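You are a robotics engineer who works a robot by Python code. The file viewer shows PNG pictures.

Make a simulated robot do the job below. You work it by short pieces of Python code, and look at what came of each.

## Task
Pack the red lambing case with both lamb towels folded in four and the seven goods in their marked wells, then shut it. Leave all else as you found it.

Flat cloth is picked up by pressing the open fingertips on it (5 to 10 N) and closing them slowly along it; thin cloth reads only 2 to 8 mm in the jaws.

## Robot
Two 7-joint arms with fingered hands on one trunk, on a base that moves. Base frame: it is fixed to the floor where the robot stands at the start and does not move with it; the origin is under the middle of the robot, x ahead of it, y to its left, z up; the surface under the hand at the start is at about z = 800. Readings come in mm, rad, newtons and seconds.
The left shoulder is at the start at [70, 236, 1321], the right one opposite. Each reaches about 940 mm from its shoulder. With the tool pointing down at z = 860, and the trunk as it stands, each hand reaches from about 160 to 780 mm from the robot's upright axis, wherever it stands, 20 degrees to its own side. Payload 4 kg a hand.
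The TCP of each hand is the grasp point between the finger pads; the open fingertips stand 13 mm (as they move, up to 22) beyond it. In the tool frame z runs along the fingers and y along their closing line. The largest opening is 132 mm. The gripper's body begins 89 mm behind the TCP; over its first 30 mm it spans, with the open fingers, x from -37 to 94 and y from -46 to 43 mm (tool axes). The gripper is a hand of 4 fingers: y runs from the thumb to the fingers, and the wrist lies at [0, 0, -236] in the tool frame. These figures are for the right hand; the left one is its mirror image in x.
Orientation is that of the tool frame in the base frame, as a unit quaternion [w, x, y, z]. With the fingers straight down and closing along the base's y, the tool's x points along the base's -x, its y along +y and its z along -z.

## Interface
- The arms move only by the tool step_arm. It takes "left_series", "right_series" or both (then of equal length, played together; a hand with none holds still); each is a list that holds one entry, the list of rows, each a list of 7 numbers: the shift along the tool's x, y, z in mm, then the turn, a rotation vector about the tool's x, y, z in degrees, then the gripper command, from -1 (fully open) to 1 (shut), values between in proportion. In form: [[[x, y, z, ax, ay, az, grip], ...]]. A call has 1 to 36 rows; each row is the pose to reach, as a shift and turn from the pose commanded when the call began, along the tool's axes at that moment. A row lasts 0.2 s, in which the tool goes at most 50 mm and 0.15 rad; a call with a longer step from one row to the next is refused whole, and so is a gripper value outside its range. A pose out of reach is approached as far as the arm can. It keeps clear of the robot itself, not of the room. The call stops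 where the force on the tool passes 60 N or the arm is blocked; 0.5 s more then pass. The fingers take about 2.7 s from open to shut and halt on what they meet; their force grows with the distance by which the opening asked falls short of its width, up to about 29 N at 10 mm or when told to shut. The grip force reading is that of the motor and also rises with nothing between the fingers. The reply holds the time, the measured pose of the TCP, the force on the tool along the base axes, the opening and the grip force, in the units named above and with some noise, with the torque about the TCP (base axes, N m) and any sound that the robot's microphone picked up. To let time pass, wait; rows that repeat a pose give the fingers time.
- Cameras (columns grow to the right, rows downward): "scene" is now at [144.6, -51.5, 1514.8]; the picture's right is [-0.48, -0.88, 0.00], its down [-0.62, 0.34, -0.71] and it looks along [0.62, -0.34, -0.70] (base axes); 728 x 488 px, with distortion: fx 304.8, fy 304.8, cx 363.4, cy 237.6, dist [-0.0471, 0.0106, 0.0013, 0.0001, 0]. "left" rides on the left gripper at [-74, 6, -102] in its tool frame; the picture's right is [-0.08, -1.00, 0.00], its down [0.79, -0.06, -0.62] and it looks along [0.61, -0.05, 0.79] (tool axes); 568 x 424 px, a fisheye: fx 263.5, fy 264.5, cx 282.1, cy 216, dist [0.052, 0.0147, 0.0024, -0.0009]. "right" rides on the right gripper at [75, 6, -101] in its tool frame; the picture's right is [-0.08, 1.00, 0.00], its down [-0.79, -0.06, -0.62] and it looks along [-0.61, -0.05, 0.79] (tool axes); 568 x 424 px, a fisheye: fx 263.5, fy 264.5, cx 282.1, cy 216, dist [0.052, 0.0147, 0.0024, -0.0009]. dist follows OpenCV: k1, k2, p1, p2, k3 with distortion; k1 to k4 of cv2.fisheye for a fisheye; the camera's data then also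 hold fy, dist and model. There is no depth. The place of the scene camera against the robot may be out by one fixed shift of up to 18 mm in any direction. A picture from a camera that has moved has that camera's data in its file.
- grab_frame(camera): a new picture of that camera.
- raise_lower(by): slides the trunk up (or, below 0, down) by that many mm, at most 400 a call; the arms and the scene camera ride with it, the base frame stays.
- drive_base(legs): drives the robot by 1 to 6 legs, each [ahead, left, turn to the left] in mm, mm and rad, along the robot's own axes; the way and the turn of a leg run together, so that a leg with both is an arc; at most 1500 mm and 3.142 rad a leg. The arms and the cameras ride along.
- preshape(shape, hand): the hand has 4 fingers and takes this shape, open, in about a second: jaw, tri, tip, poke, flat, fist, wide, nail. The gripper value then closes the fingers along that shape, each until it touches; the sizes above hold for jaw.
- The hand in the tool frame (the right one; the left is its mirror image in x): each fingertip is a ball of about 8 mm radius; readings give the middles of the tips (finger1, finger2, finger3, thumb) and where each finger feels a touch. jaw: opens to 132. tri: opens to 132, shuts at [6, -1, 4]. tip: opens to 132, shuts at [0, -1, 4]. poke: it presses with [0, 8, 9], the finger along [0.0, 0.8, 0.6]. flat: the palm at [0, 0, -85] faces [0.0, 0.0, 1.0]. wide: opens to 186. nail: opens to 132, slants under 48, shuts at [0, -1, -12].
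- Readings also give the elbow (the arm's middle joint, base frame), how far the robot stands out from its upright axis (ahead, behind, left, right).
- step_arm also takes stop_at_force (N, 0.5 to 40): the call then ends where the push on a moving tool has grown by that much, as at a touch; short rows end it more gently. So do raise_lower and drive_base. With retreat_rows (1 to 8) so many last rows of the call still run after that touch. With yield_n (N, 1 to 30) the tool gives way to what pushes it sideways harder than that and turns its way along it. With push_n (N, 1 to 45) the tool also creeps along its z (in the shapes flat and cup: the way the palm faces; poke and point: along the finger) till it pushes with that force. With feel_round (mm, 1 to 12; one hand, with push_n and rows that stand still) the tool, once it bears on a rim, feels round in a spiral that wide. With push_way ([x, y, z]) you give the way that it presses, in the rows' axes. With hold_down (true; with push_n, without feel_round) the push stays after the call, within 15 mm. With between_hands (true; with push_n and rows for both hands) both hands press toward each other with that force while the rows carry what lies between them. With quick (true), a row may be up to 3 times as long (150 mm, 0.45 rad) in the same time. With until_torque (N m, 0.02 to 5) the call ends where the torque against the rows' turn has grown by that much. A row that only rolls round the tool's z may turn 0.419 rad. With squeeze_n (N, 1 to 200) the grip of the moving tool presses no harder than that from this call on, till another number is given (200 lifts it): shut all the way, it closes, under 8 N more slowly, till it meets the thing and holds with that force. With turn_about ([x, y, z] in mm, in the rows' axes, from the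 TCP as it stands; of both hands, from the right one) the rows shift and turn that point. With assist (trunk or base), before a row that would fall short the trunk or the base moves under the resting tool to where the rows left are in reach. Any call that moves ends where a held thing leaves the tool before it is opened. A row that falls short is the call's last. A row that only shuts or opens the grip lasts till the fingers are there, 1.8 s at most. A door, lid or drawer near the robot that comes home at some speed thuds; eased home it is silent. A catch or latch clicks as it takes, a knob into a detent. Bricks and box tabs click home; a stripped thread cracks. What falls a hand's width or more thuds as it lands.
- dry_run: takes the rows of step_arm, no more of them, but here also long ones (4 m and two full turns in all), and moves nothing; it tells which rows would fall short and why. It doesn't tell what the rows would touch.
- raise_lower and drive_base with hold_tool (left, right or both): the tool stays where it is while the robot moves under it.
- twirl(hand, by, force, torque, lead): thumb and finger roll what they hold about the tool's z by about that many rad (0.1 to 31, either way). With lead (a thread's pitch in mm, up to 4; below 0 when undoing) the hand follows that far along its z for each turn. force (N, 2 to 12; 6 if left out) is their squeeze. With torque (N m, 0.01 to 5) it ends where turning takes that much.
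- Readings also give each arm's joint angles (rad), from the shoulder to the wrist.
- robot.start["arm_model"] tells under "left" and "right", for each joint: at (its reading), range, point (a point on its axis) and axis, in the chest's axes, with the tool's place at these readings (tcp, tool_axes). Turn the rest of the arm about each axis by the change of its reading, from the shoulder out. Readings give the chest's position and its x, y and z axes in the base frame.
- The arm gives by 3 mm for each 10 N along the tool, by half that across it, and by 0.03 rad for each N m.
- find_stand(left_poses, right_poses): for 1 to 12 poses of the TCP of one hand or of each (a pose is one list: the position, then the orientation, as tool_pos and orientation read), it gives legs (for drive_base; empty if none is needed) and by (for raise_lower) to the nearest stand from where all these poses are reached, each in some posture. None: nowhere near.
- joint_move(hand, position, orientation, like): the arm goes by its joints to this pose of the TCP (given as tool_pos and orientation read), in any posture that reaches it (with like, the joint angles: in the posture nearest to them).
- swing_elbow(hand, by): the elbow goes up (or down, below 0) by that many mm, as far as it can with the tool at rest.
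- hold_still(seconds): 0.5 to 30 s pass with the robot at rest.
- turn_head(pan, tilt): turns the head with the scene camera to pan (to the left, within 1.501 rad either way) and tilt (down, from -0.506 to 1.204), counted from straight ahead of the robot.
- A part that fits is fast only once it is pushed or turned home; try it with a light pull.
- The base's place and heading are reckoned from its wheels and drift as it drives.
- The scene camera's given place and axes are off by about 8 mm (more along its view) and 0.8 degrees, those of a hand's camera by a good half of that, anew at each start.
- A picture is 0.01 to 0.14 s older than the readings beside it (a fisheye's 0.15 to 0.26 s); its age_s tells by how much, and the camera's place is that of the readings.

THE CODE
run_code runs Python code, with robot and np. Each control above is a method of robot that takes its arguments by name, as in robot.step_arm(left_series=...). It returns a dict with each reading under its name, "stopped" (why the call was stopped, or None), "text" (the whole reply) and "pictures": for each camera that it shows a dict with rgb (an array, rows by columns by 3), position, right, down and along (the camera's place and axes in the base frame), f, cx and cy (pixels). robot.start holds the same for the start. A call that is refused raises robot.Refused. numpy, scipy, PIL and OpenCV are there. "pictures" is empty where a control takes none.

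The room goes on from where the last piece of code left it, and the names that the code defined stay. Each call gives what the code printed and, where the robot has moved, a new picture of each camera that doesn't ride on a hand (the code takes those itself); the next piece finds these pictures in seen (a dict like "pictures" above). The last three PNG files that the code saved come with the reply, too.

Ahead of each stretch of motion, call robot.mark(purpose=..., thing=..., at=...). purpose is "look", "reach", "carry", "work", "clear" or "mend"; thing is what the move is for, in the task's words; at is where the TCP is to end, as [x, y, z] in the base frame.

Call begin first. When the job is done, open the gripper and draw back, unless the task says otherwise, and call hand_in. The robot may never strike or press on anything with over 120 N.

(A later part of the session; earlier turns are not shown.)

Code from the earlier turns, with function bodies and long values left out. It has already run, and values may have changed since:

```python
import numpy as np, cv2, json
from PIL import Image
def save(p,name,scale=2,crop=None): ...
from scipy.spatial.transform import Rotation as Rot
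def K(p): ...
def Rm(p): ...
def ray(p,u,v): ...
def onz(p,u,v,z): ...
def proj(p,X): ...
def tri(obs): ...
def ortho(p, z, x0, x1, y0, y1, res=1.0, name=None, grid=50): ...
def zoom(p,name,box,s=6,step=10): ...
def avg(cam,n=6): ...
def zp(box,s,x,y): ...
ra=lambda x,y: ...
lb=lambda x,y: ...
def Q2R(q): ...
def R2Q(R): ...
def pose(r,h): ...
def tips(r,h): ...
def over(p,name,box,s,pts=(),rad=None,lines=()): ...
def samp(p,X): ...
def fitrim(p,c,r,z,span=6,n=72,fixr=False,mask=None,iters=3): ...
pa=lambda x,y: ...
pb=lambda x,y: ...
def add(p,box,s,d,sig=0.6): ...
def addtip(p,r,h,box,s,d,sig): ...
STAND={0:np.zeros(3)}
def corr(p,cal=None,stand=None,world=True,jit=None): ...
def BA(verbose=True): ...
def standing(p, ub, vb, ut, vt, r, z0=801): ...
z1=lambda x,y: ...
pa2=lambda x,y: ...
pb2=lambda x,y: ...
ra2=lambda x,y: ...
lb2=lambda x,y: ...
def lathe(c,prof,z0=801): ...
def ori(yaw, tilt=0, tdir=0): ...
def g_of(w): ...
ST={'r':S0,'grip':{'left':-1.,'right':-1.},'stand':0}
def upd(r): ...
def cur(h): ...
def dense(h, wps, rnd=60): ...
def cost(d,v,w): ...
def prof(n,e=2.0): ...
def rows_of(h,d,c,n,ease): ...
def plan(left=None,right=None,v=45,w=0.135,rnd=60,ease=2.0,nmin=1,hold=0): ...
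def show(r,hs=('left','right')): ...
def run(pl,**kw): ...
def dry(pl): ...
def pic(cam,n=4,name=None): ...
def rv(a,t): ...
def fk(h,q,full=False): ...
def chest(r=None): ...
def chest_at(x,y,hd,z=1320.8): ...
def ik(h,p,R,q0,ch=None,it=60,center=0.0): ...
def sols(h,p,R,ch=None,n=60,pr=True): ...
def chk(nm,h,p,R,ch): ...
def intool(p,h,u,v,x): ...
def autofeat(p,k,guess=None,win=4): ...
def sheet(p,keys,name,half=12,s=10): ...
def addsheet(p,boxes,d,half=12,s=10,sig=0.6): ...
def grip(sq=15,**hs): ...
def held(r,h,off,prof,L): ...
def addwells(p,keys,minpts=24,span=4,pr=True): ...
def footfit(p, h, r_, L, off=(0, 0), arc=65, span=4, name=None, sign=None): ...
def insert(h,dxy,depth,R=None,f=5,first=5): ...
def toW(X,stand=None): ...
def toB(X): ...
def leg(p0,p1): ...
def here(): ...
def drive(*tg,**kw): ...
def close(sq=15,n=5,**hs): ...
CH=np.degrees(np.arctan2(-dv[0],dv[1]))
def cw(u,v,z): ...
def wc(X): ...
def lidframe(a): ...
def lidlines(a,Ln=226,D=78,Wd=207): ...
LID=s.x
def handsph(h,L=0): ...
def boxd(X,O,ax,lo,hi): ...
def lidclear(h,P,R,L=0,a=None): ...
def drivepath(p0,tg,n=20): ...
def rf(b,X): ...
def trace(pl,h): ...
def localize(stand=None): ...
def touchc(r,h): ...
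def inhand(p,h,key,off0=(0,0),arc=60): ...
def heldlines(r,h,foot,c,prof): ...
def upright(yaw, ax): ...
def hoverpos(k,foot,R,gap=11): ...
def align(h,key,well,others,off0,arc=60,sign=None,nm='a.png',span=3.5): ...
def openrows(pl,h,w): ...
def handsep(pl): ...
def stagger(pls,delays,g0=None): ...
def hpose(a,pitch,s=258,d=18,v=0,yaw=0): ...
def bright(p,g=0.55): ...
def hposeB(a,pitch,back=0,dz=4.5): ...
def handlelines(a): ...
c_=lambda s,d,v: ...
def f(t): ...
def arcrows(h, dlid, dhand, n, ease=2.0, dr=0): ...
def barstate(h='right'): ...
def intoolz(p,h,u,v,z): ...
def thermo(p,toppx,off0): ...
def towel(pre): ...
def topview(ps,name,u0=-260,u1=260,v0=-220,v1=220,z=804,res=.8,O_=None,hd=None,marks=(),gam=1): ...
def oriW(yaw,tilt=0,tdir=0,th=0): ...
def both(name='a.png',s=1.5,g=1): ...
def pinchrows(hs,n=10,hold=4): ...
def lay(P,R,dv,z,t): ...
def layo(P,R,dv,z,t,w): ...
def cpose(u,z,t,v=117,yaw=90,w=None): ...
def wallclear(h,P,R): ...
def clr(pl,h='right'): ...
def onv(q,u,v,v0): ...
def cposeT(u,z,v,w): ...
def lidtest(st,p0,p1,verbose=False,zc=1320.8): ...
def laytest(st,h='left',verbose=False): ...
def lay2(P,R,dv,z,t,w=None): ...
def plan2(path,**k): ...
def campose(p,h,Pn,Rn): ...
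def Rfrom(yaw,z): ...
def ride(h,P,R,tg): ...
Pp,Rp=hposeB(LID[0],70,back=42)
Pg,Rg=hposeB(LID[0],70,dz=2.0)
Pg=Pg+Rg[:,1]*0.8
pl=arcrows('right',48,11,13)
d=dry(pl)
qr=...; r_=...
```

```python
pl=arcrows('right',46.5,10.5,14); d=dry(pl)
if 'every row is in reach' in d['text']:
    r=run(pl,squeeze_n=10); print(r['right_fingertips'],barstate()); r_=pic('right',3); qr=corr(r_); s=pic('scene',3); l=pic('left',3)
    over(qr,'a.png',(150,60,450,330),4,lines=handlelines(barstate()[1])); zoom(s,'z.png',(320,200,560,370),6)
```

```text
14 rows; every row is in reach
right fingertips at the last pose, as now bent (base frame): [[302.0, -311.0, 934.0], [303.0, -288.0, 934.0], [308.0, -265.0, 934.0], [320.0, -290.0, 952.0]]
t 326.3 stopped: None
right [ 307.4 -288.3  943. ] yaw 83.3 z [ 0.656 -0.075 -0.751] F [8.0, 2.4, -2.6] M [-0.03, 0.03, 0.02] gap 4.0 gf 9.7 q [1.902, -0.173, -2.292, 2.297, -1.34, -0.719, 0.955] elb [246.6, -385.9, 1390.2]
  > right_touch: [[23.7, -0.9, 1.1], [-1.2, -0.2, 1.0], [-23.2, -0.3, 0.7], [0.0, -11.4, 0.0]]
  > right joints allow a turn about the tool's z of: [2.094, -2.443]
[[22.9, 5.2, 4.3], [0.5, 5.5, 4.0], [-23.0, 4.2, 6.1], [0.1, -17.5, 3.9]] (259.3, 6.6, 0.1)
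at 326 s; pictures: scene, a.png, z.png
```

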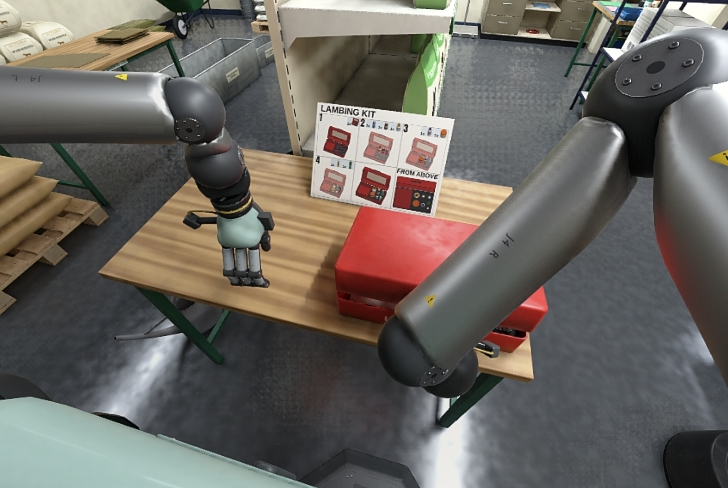

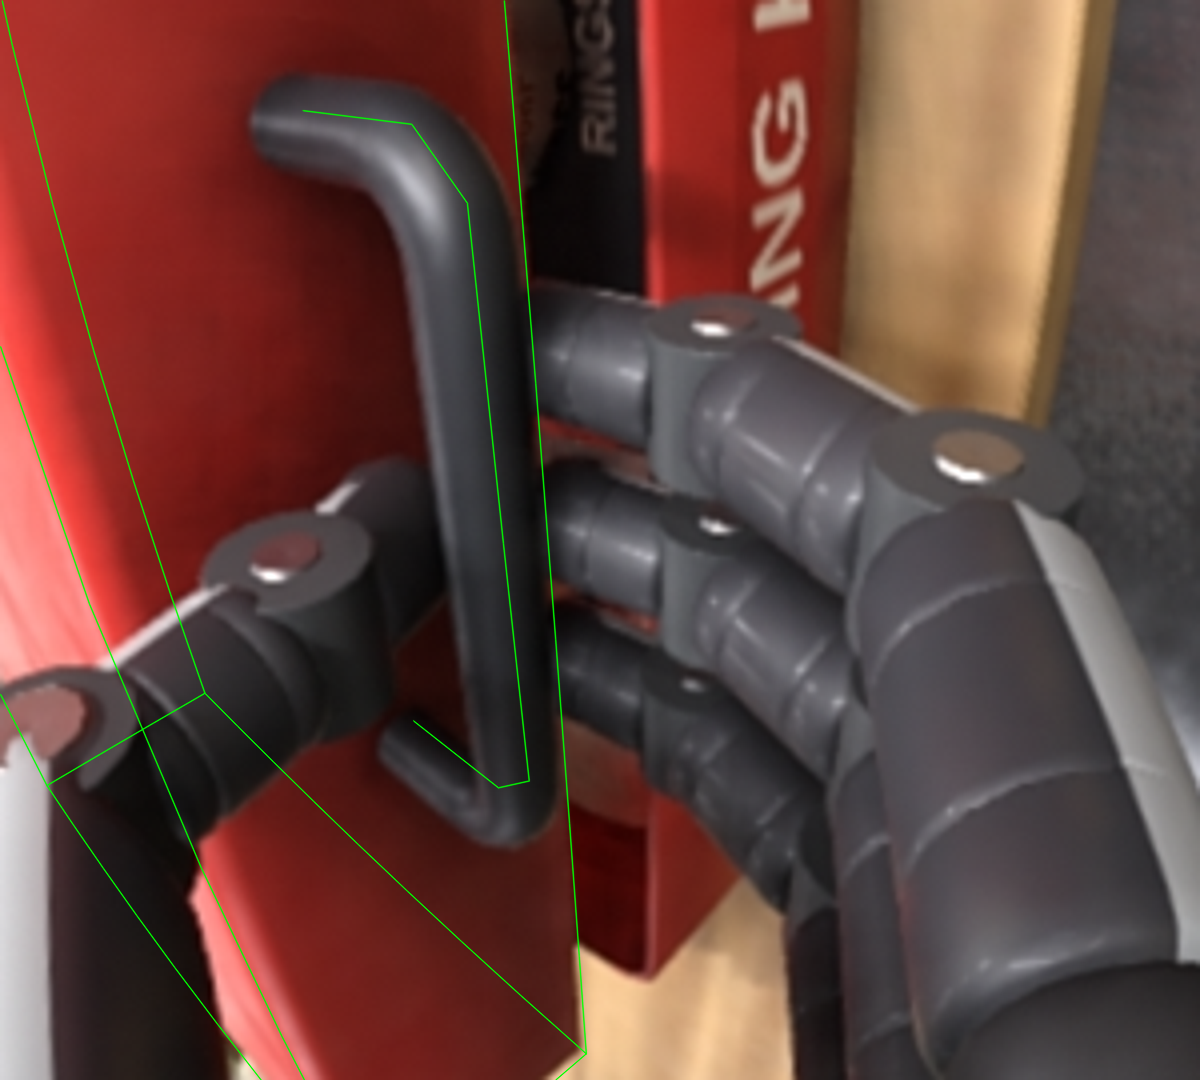

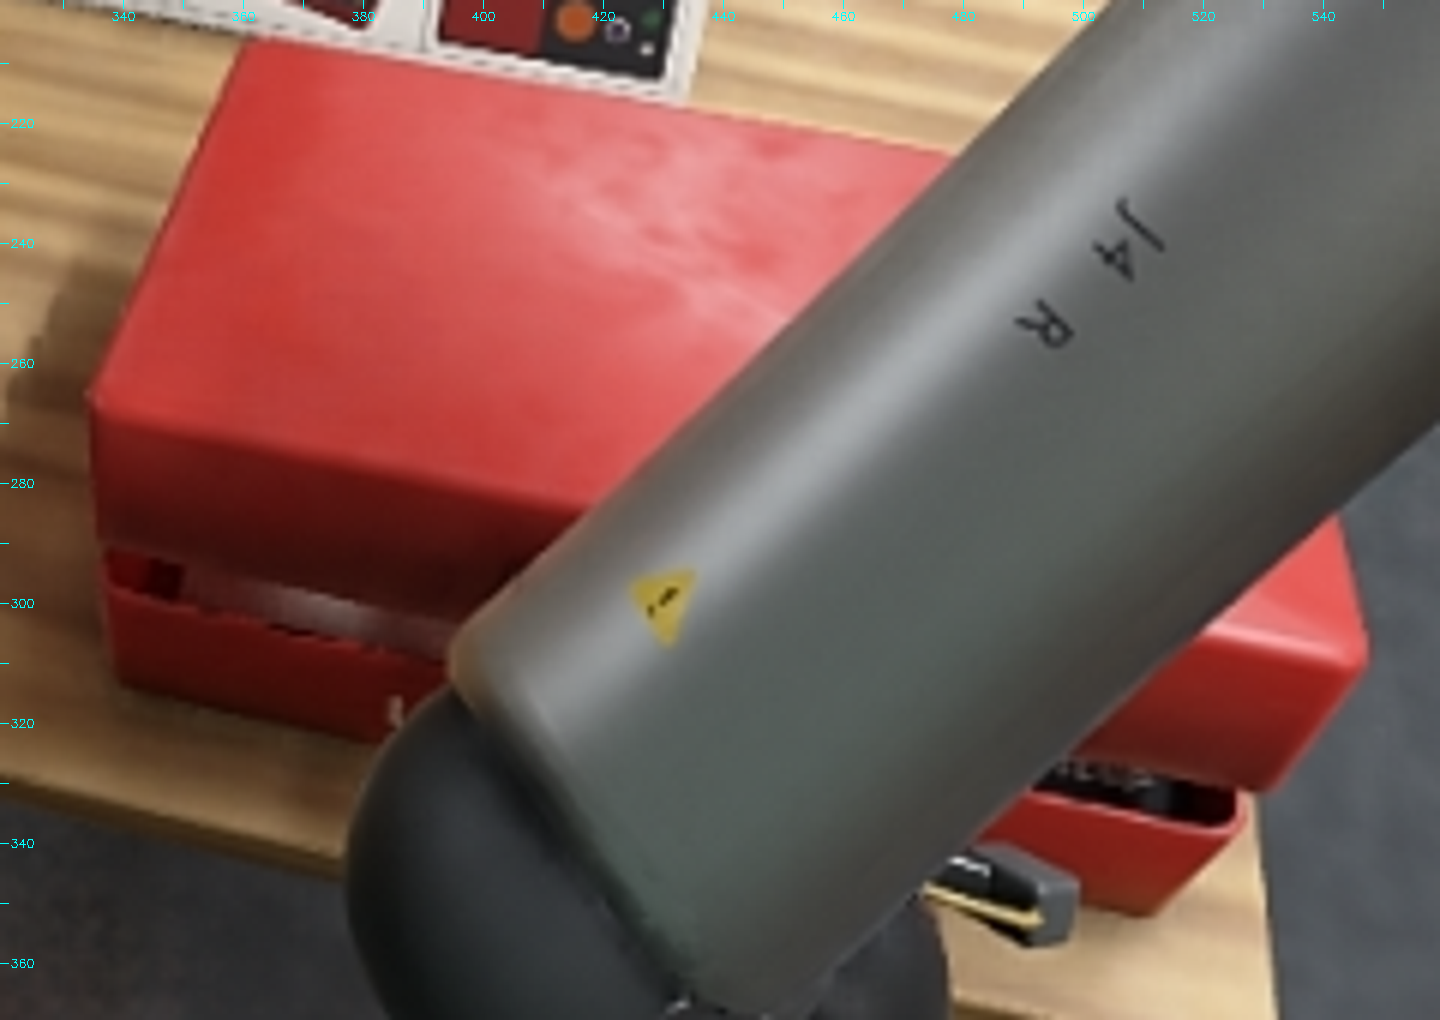

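```python
pl=arcrows('right',9.0,0.5,12,ease=1.0,dr=-1.5); d=dry(pl)
if 'every row is in reach' in d['text']:
    r=run(pl,stop_at_force=5); print(r['right_fingertips'],barstate()); r_=pic('right',3); qr=corr(r_); s=pic('scene',3)
    Image.fromarray(bright(r_,1.2)['rgb']).resize((1136,848),Image.BICUBIC).save('a.png'); zoom(s,'z.png',(320,200,560,370),6)
```

```text
12 rows; every row is in reach
right fingertips at the last pose, as now bent (base frame): [[298.0, -310.0, 896.0], [300.0, -287.0, 897.0], [305.0, -265.0, 896.0], [316.0, -289.0, 912.0]]
t 329.4 stopped: stopped in row 12 (right hand): the force on the tool changed by as much as was asked; the commanded pose now lies on the row's line, as far along as the tool got
right [ 303.9 -288.3  906.8] yaw 83.6 z [ 0.666 -0.073 -0.743] F [6.0, 1.4, -1.1] M [0.01, 0.07, 0.03] gap 2.6 gf 10.3 q [1.803, -0.227, -2.374, 2.229, -1.351, -0.799, 0.993] elb [252.6, -369.9, 1355.1]
  > right_touch: [[22.9, -1.0, -3.2], [-0.1, -2.7, -0.5], [-23.8, -2.2, -3.0], [-0.2, -10.6, -4.1]]
  > right joints allow a turn about the tool's z of: [1.92, -1.571]
  > heard: click
  > stopped in row 12 (right hand): the force on the tool changed by as much as was asked; the commanded pose now lies on the row's line, as far along as the tool got
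[[22.3, 1.3, 4.8], [-0.4, 1.9, 2.9], [-22.7, 0.7, 5.3], [-0.7, -13.5, 3.0]] (256.6, -1.4, -0.2)
at 329 s; pictures: scene, a.png, z.png
```

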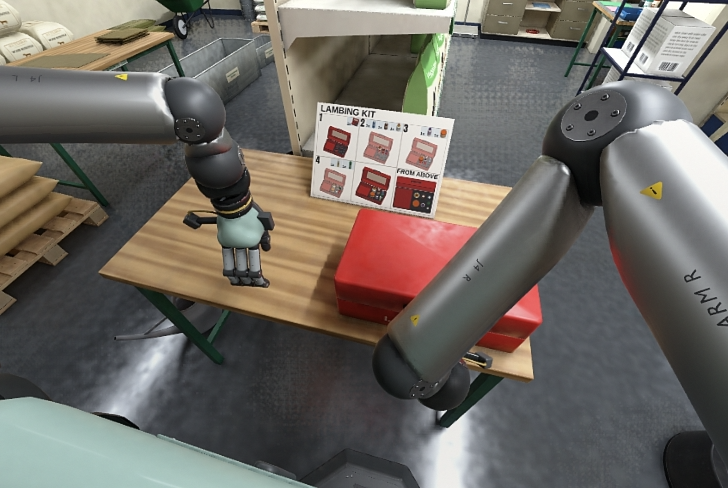

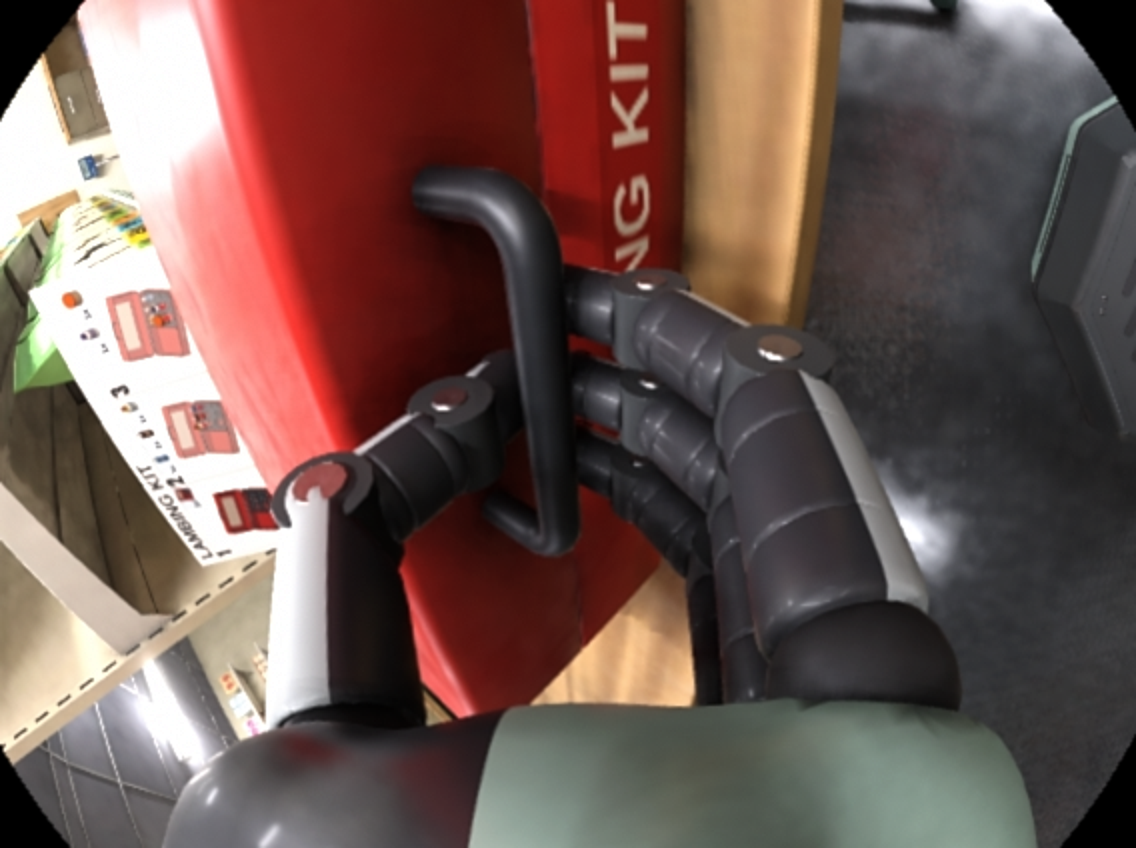

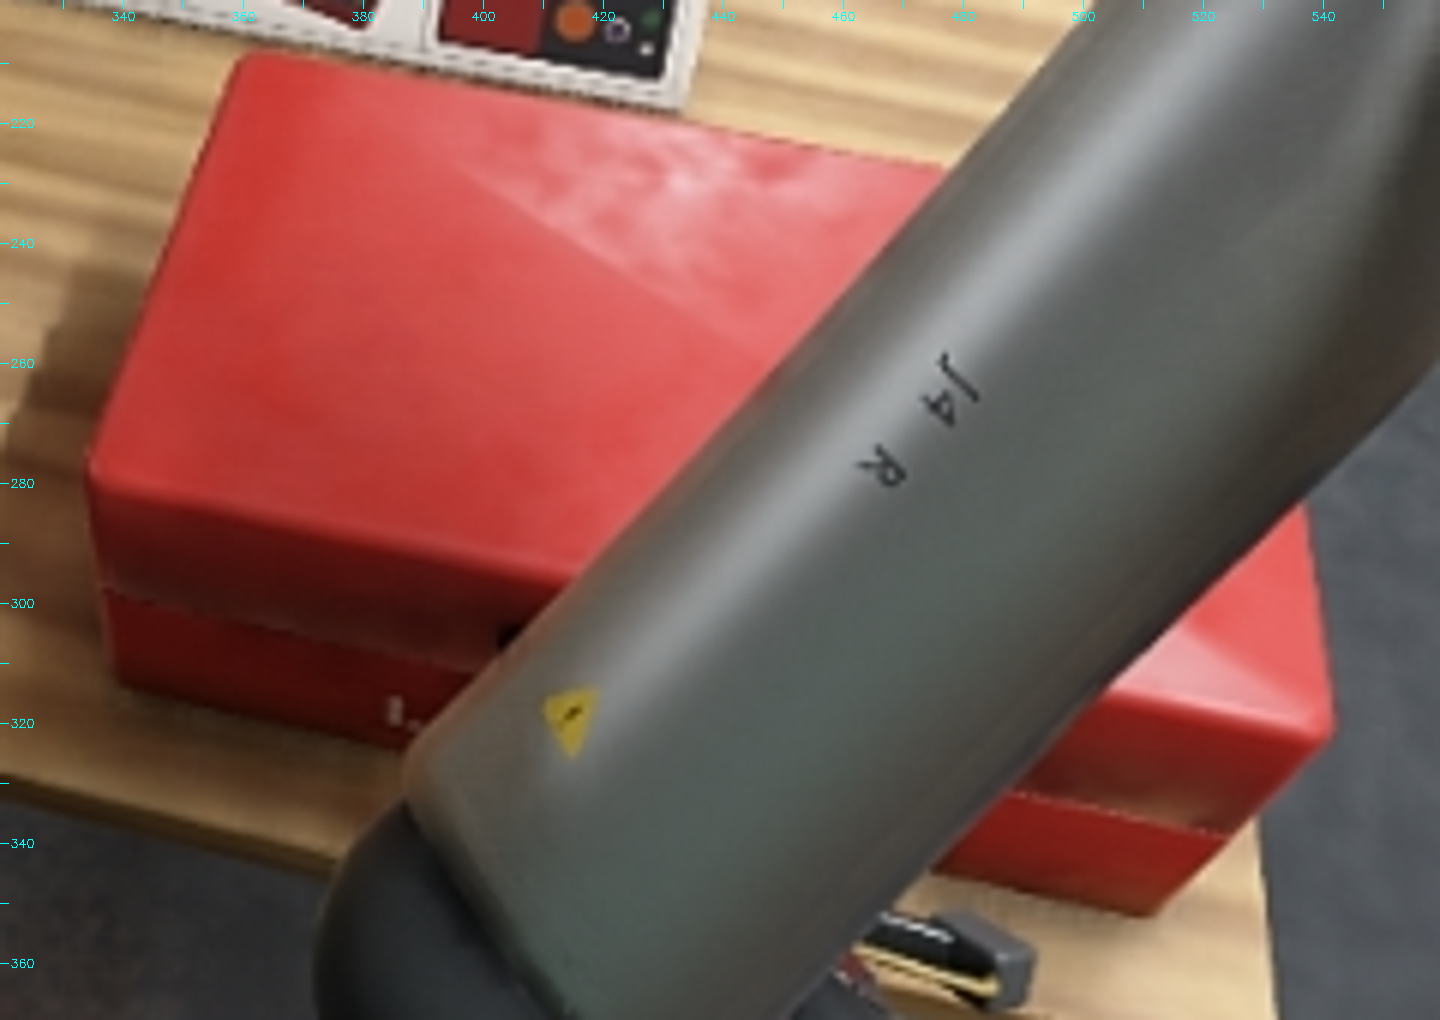

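```python
P,R=cur('right'); b0=here(); PkR=toB(rf(b0,[425,-280,1030])); RkR=oriW(b0[2]+80,0,0)
ST['grip']['right']=g_of(4)
pl=plan(right=[(P-1.5*R[:,2],R,18),(P-6*R[:,2],R,31),(P-32*R[:,2],oriW(CH+90,38,CH),34),(toB(cw(-290,-30,990)),oriW(CH+88,15,CH),44),(PkR,RkR,80)],v=34,rnd=12)
Rz=Rot.from_euler('z',STAND[ST['stand']][2],degrees=True).as_matrix()
print([round(lidclear('right',toW(a),Rz@b,a=1e-3)) for a,b in trace(pl,'right')]); print(np.round(pl['right_series'][0][:6],2)); d=dry(pl)
```

```text
[-4, -3, -2, 4, 19, 22, 31, 40, 43, 46, 50, 54, 58, 64, 68]
[[  0.     0.    -0.25   0.    -0.    -0.     0.9 ]
 [ -0.    -0.    -1.06   0.    -0.    -0.     0.8 ]
 [ -0.    -0.    -3.23   0.    -0.    -0.     0.65]
 [ -0.     0.   -13.05  -1.02   0.1    0.09   0.52]
 [  4.13  -4.7  -38.89  -7.23   0.46   0.64   0.46]
 [ 13.44 -15.3  -54.94 -14.59   0.59   1.29   0.42]]
15 rows; every row is in reach
right fingertips at the last pose, as now bent (base frame): [[247.0, -536.0, 1026.0], [253.0, -514.0, 1027.0], [261.0, -492.0, 1025.0], [268.0, -519.0, 1027.0]]
at 329 s; pictures: scene
```

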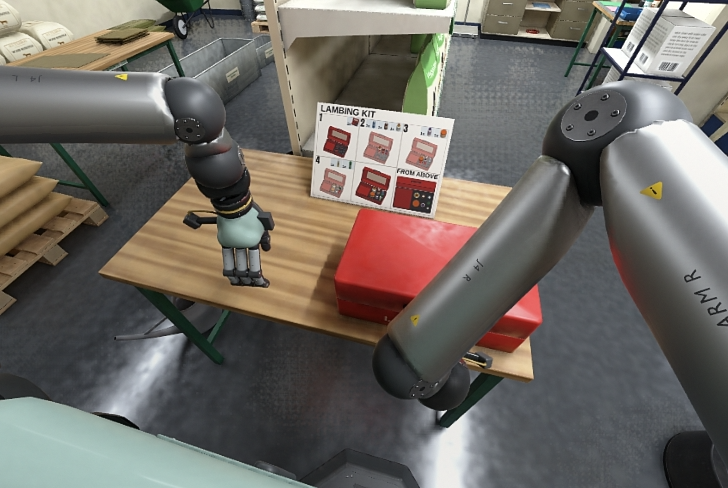

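```python
ST['grip']['right']=g_of(30)
pl=plan(right=[(P-32*R[:,2],oriW(CH+90,39,CH),32),(toB(cw(-290,-30,990)),oriW(CH+88,15,CH),44),(PkR,RkR,80)],v=34,rnd=12)
rows=pl['right_series'][0]; rows=[[0,0,-3,0,0,0,g_of(12)],[0,0,-3,0,0,0,g_of(30)]]+[w for w in rows if w[2]<-6]
pl={'right_series':[rows]}; print(np.round(rows[:6],2)); d=dry(pl)
if 'every row is in reach' in d['text']:
    robot.mark(purpose='clear',thing='red lambing case',at=[float(x) for x in PkR])
    r=run(pl); s=pic('scene',8); r_=pic('right',4); l=pic('left',4); qs=corr(s)
    over(qs,'z.png',(315,195,560,370),6,lines=handlelines(0))
    Image.fromarray(np.hstack([l['rgb'],r_['rgb']])).resize((1704,636),Image.BICUBIC).save('a.png')
```

```text
[[  0.     0.    -3.     0.     0.     0.     0.82]
 [  0.     0.    -3.     0.     0.     0.     0.55]
 [  0.     0.    -7.78  -0.74   0.1    0.09   0.54]
 [  1.23  -1.4  -30.91  -3.01   0.4    0.35   0.52]
 [  8.52  -9.69 -46.53 -10.02   0.52   0.95   0.46]
 [ 17.14 -19.5  -61.24 -17.07   0.64   1.55   0.41]]
15 rows; every row is in reach
right fingertips at the last pose, as now bent (base frame): [[247.0, -536.0, 1026.0], [253.0, -514.0, 1027.0], [261.0, -492.0, 1025.0], [268.0, -519.0, 1027.0]]
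t 334.2 stopped: None
right [ 256.6 -515.8 1028.9] yaw 72.6 z [ 0.  0. -1.] F [0.2, 0.2, 0.0] M [-0.02, -0.01, 0.01] gap 77.7 gf 0.0 q [2.255, 0.935, -2.281, 2.238, -1.229, 0.22, -0.19] elb [67.8, -713.5, 1428.3]
  > right joints allow a turn about the tool's z of: [3.142, -2.793]
at 334 s; pictures: scene, z.png, a.png
```

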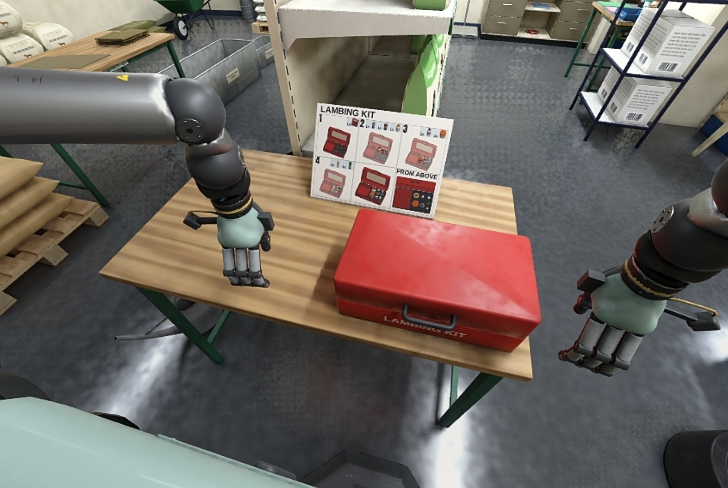

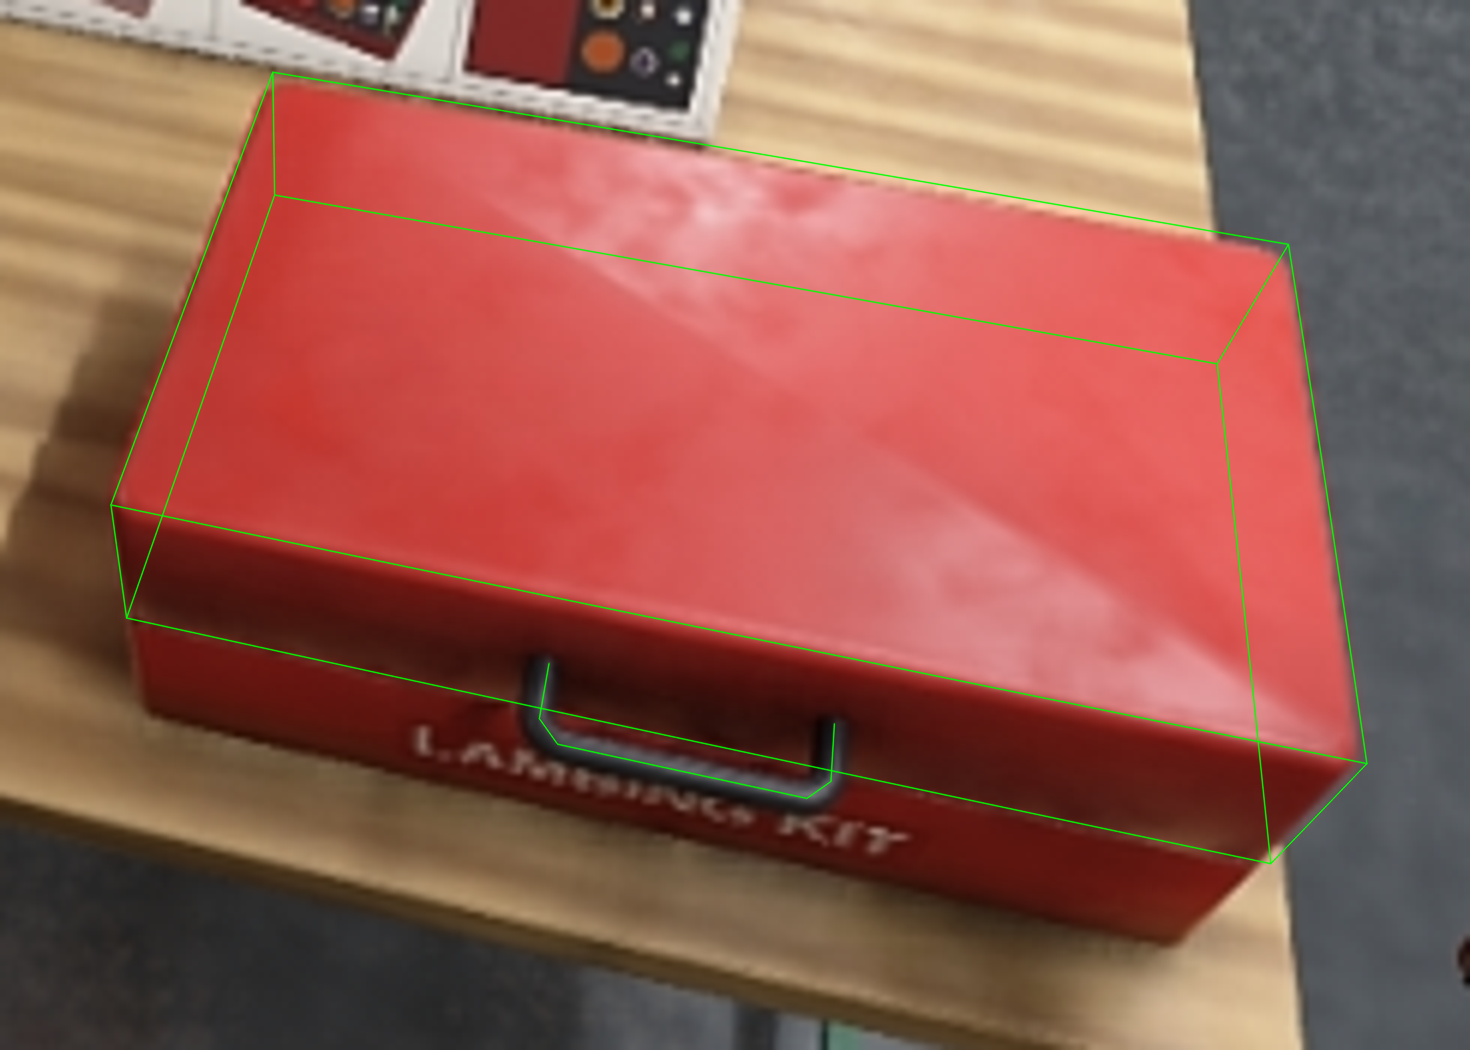

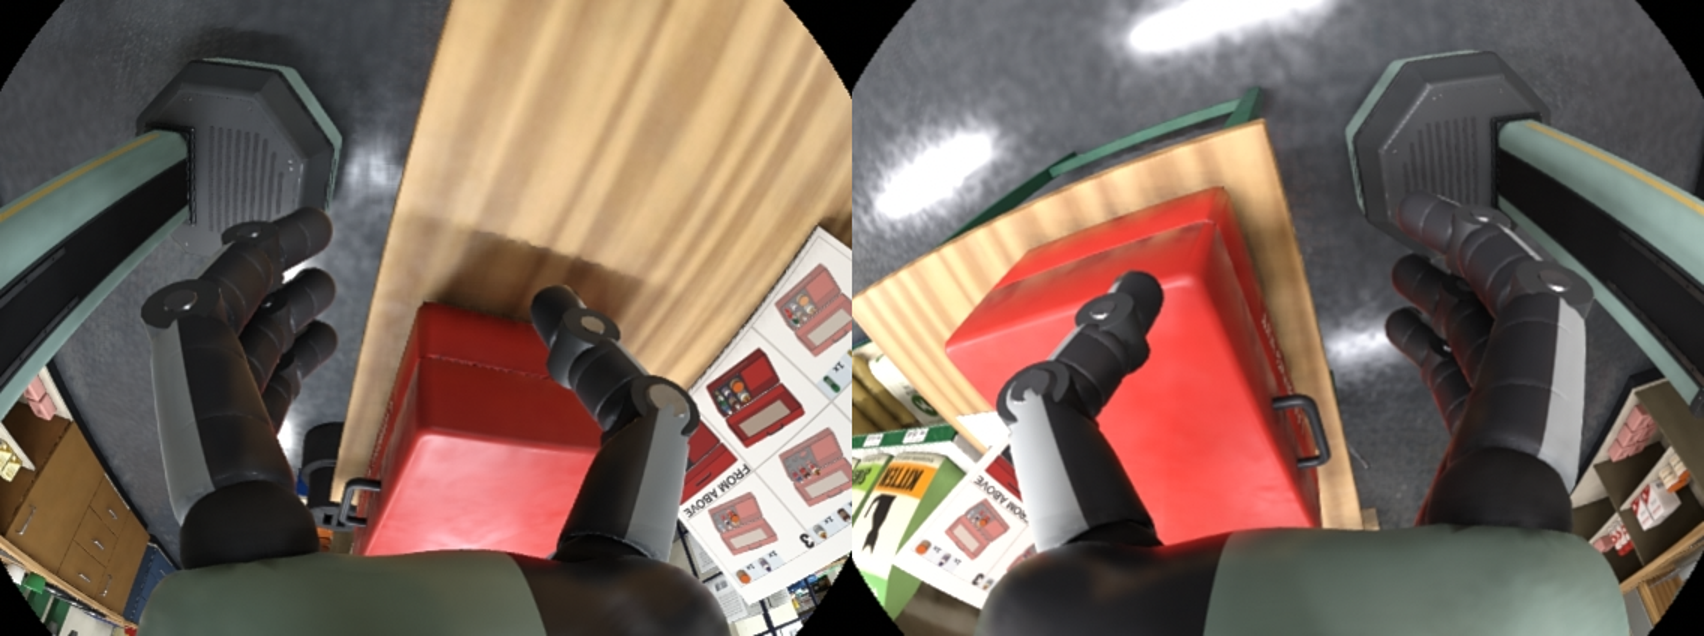

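Request:
hand_in()

```text
Handed in.
```

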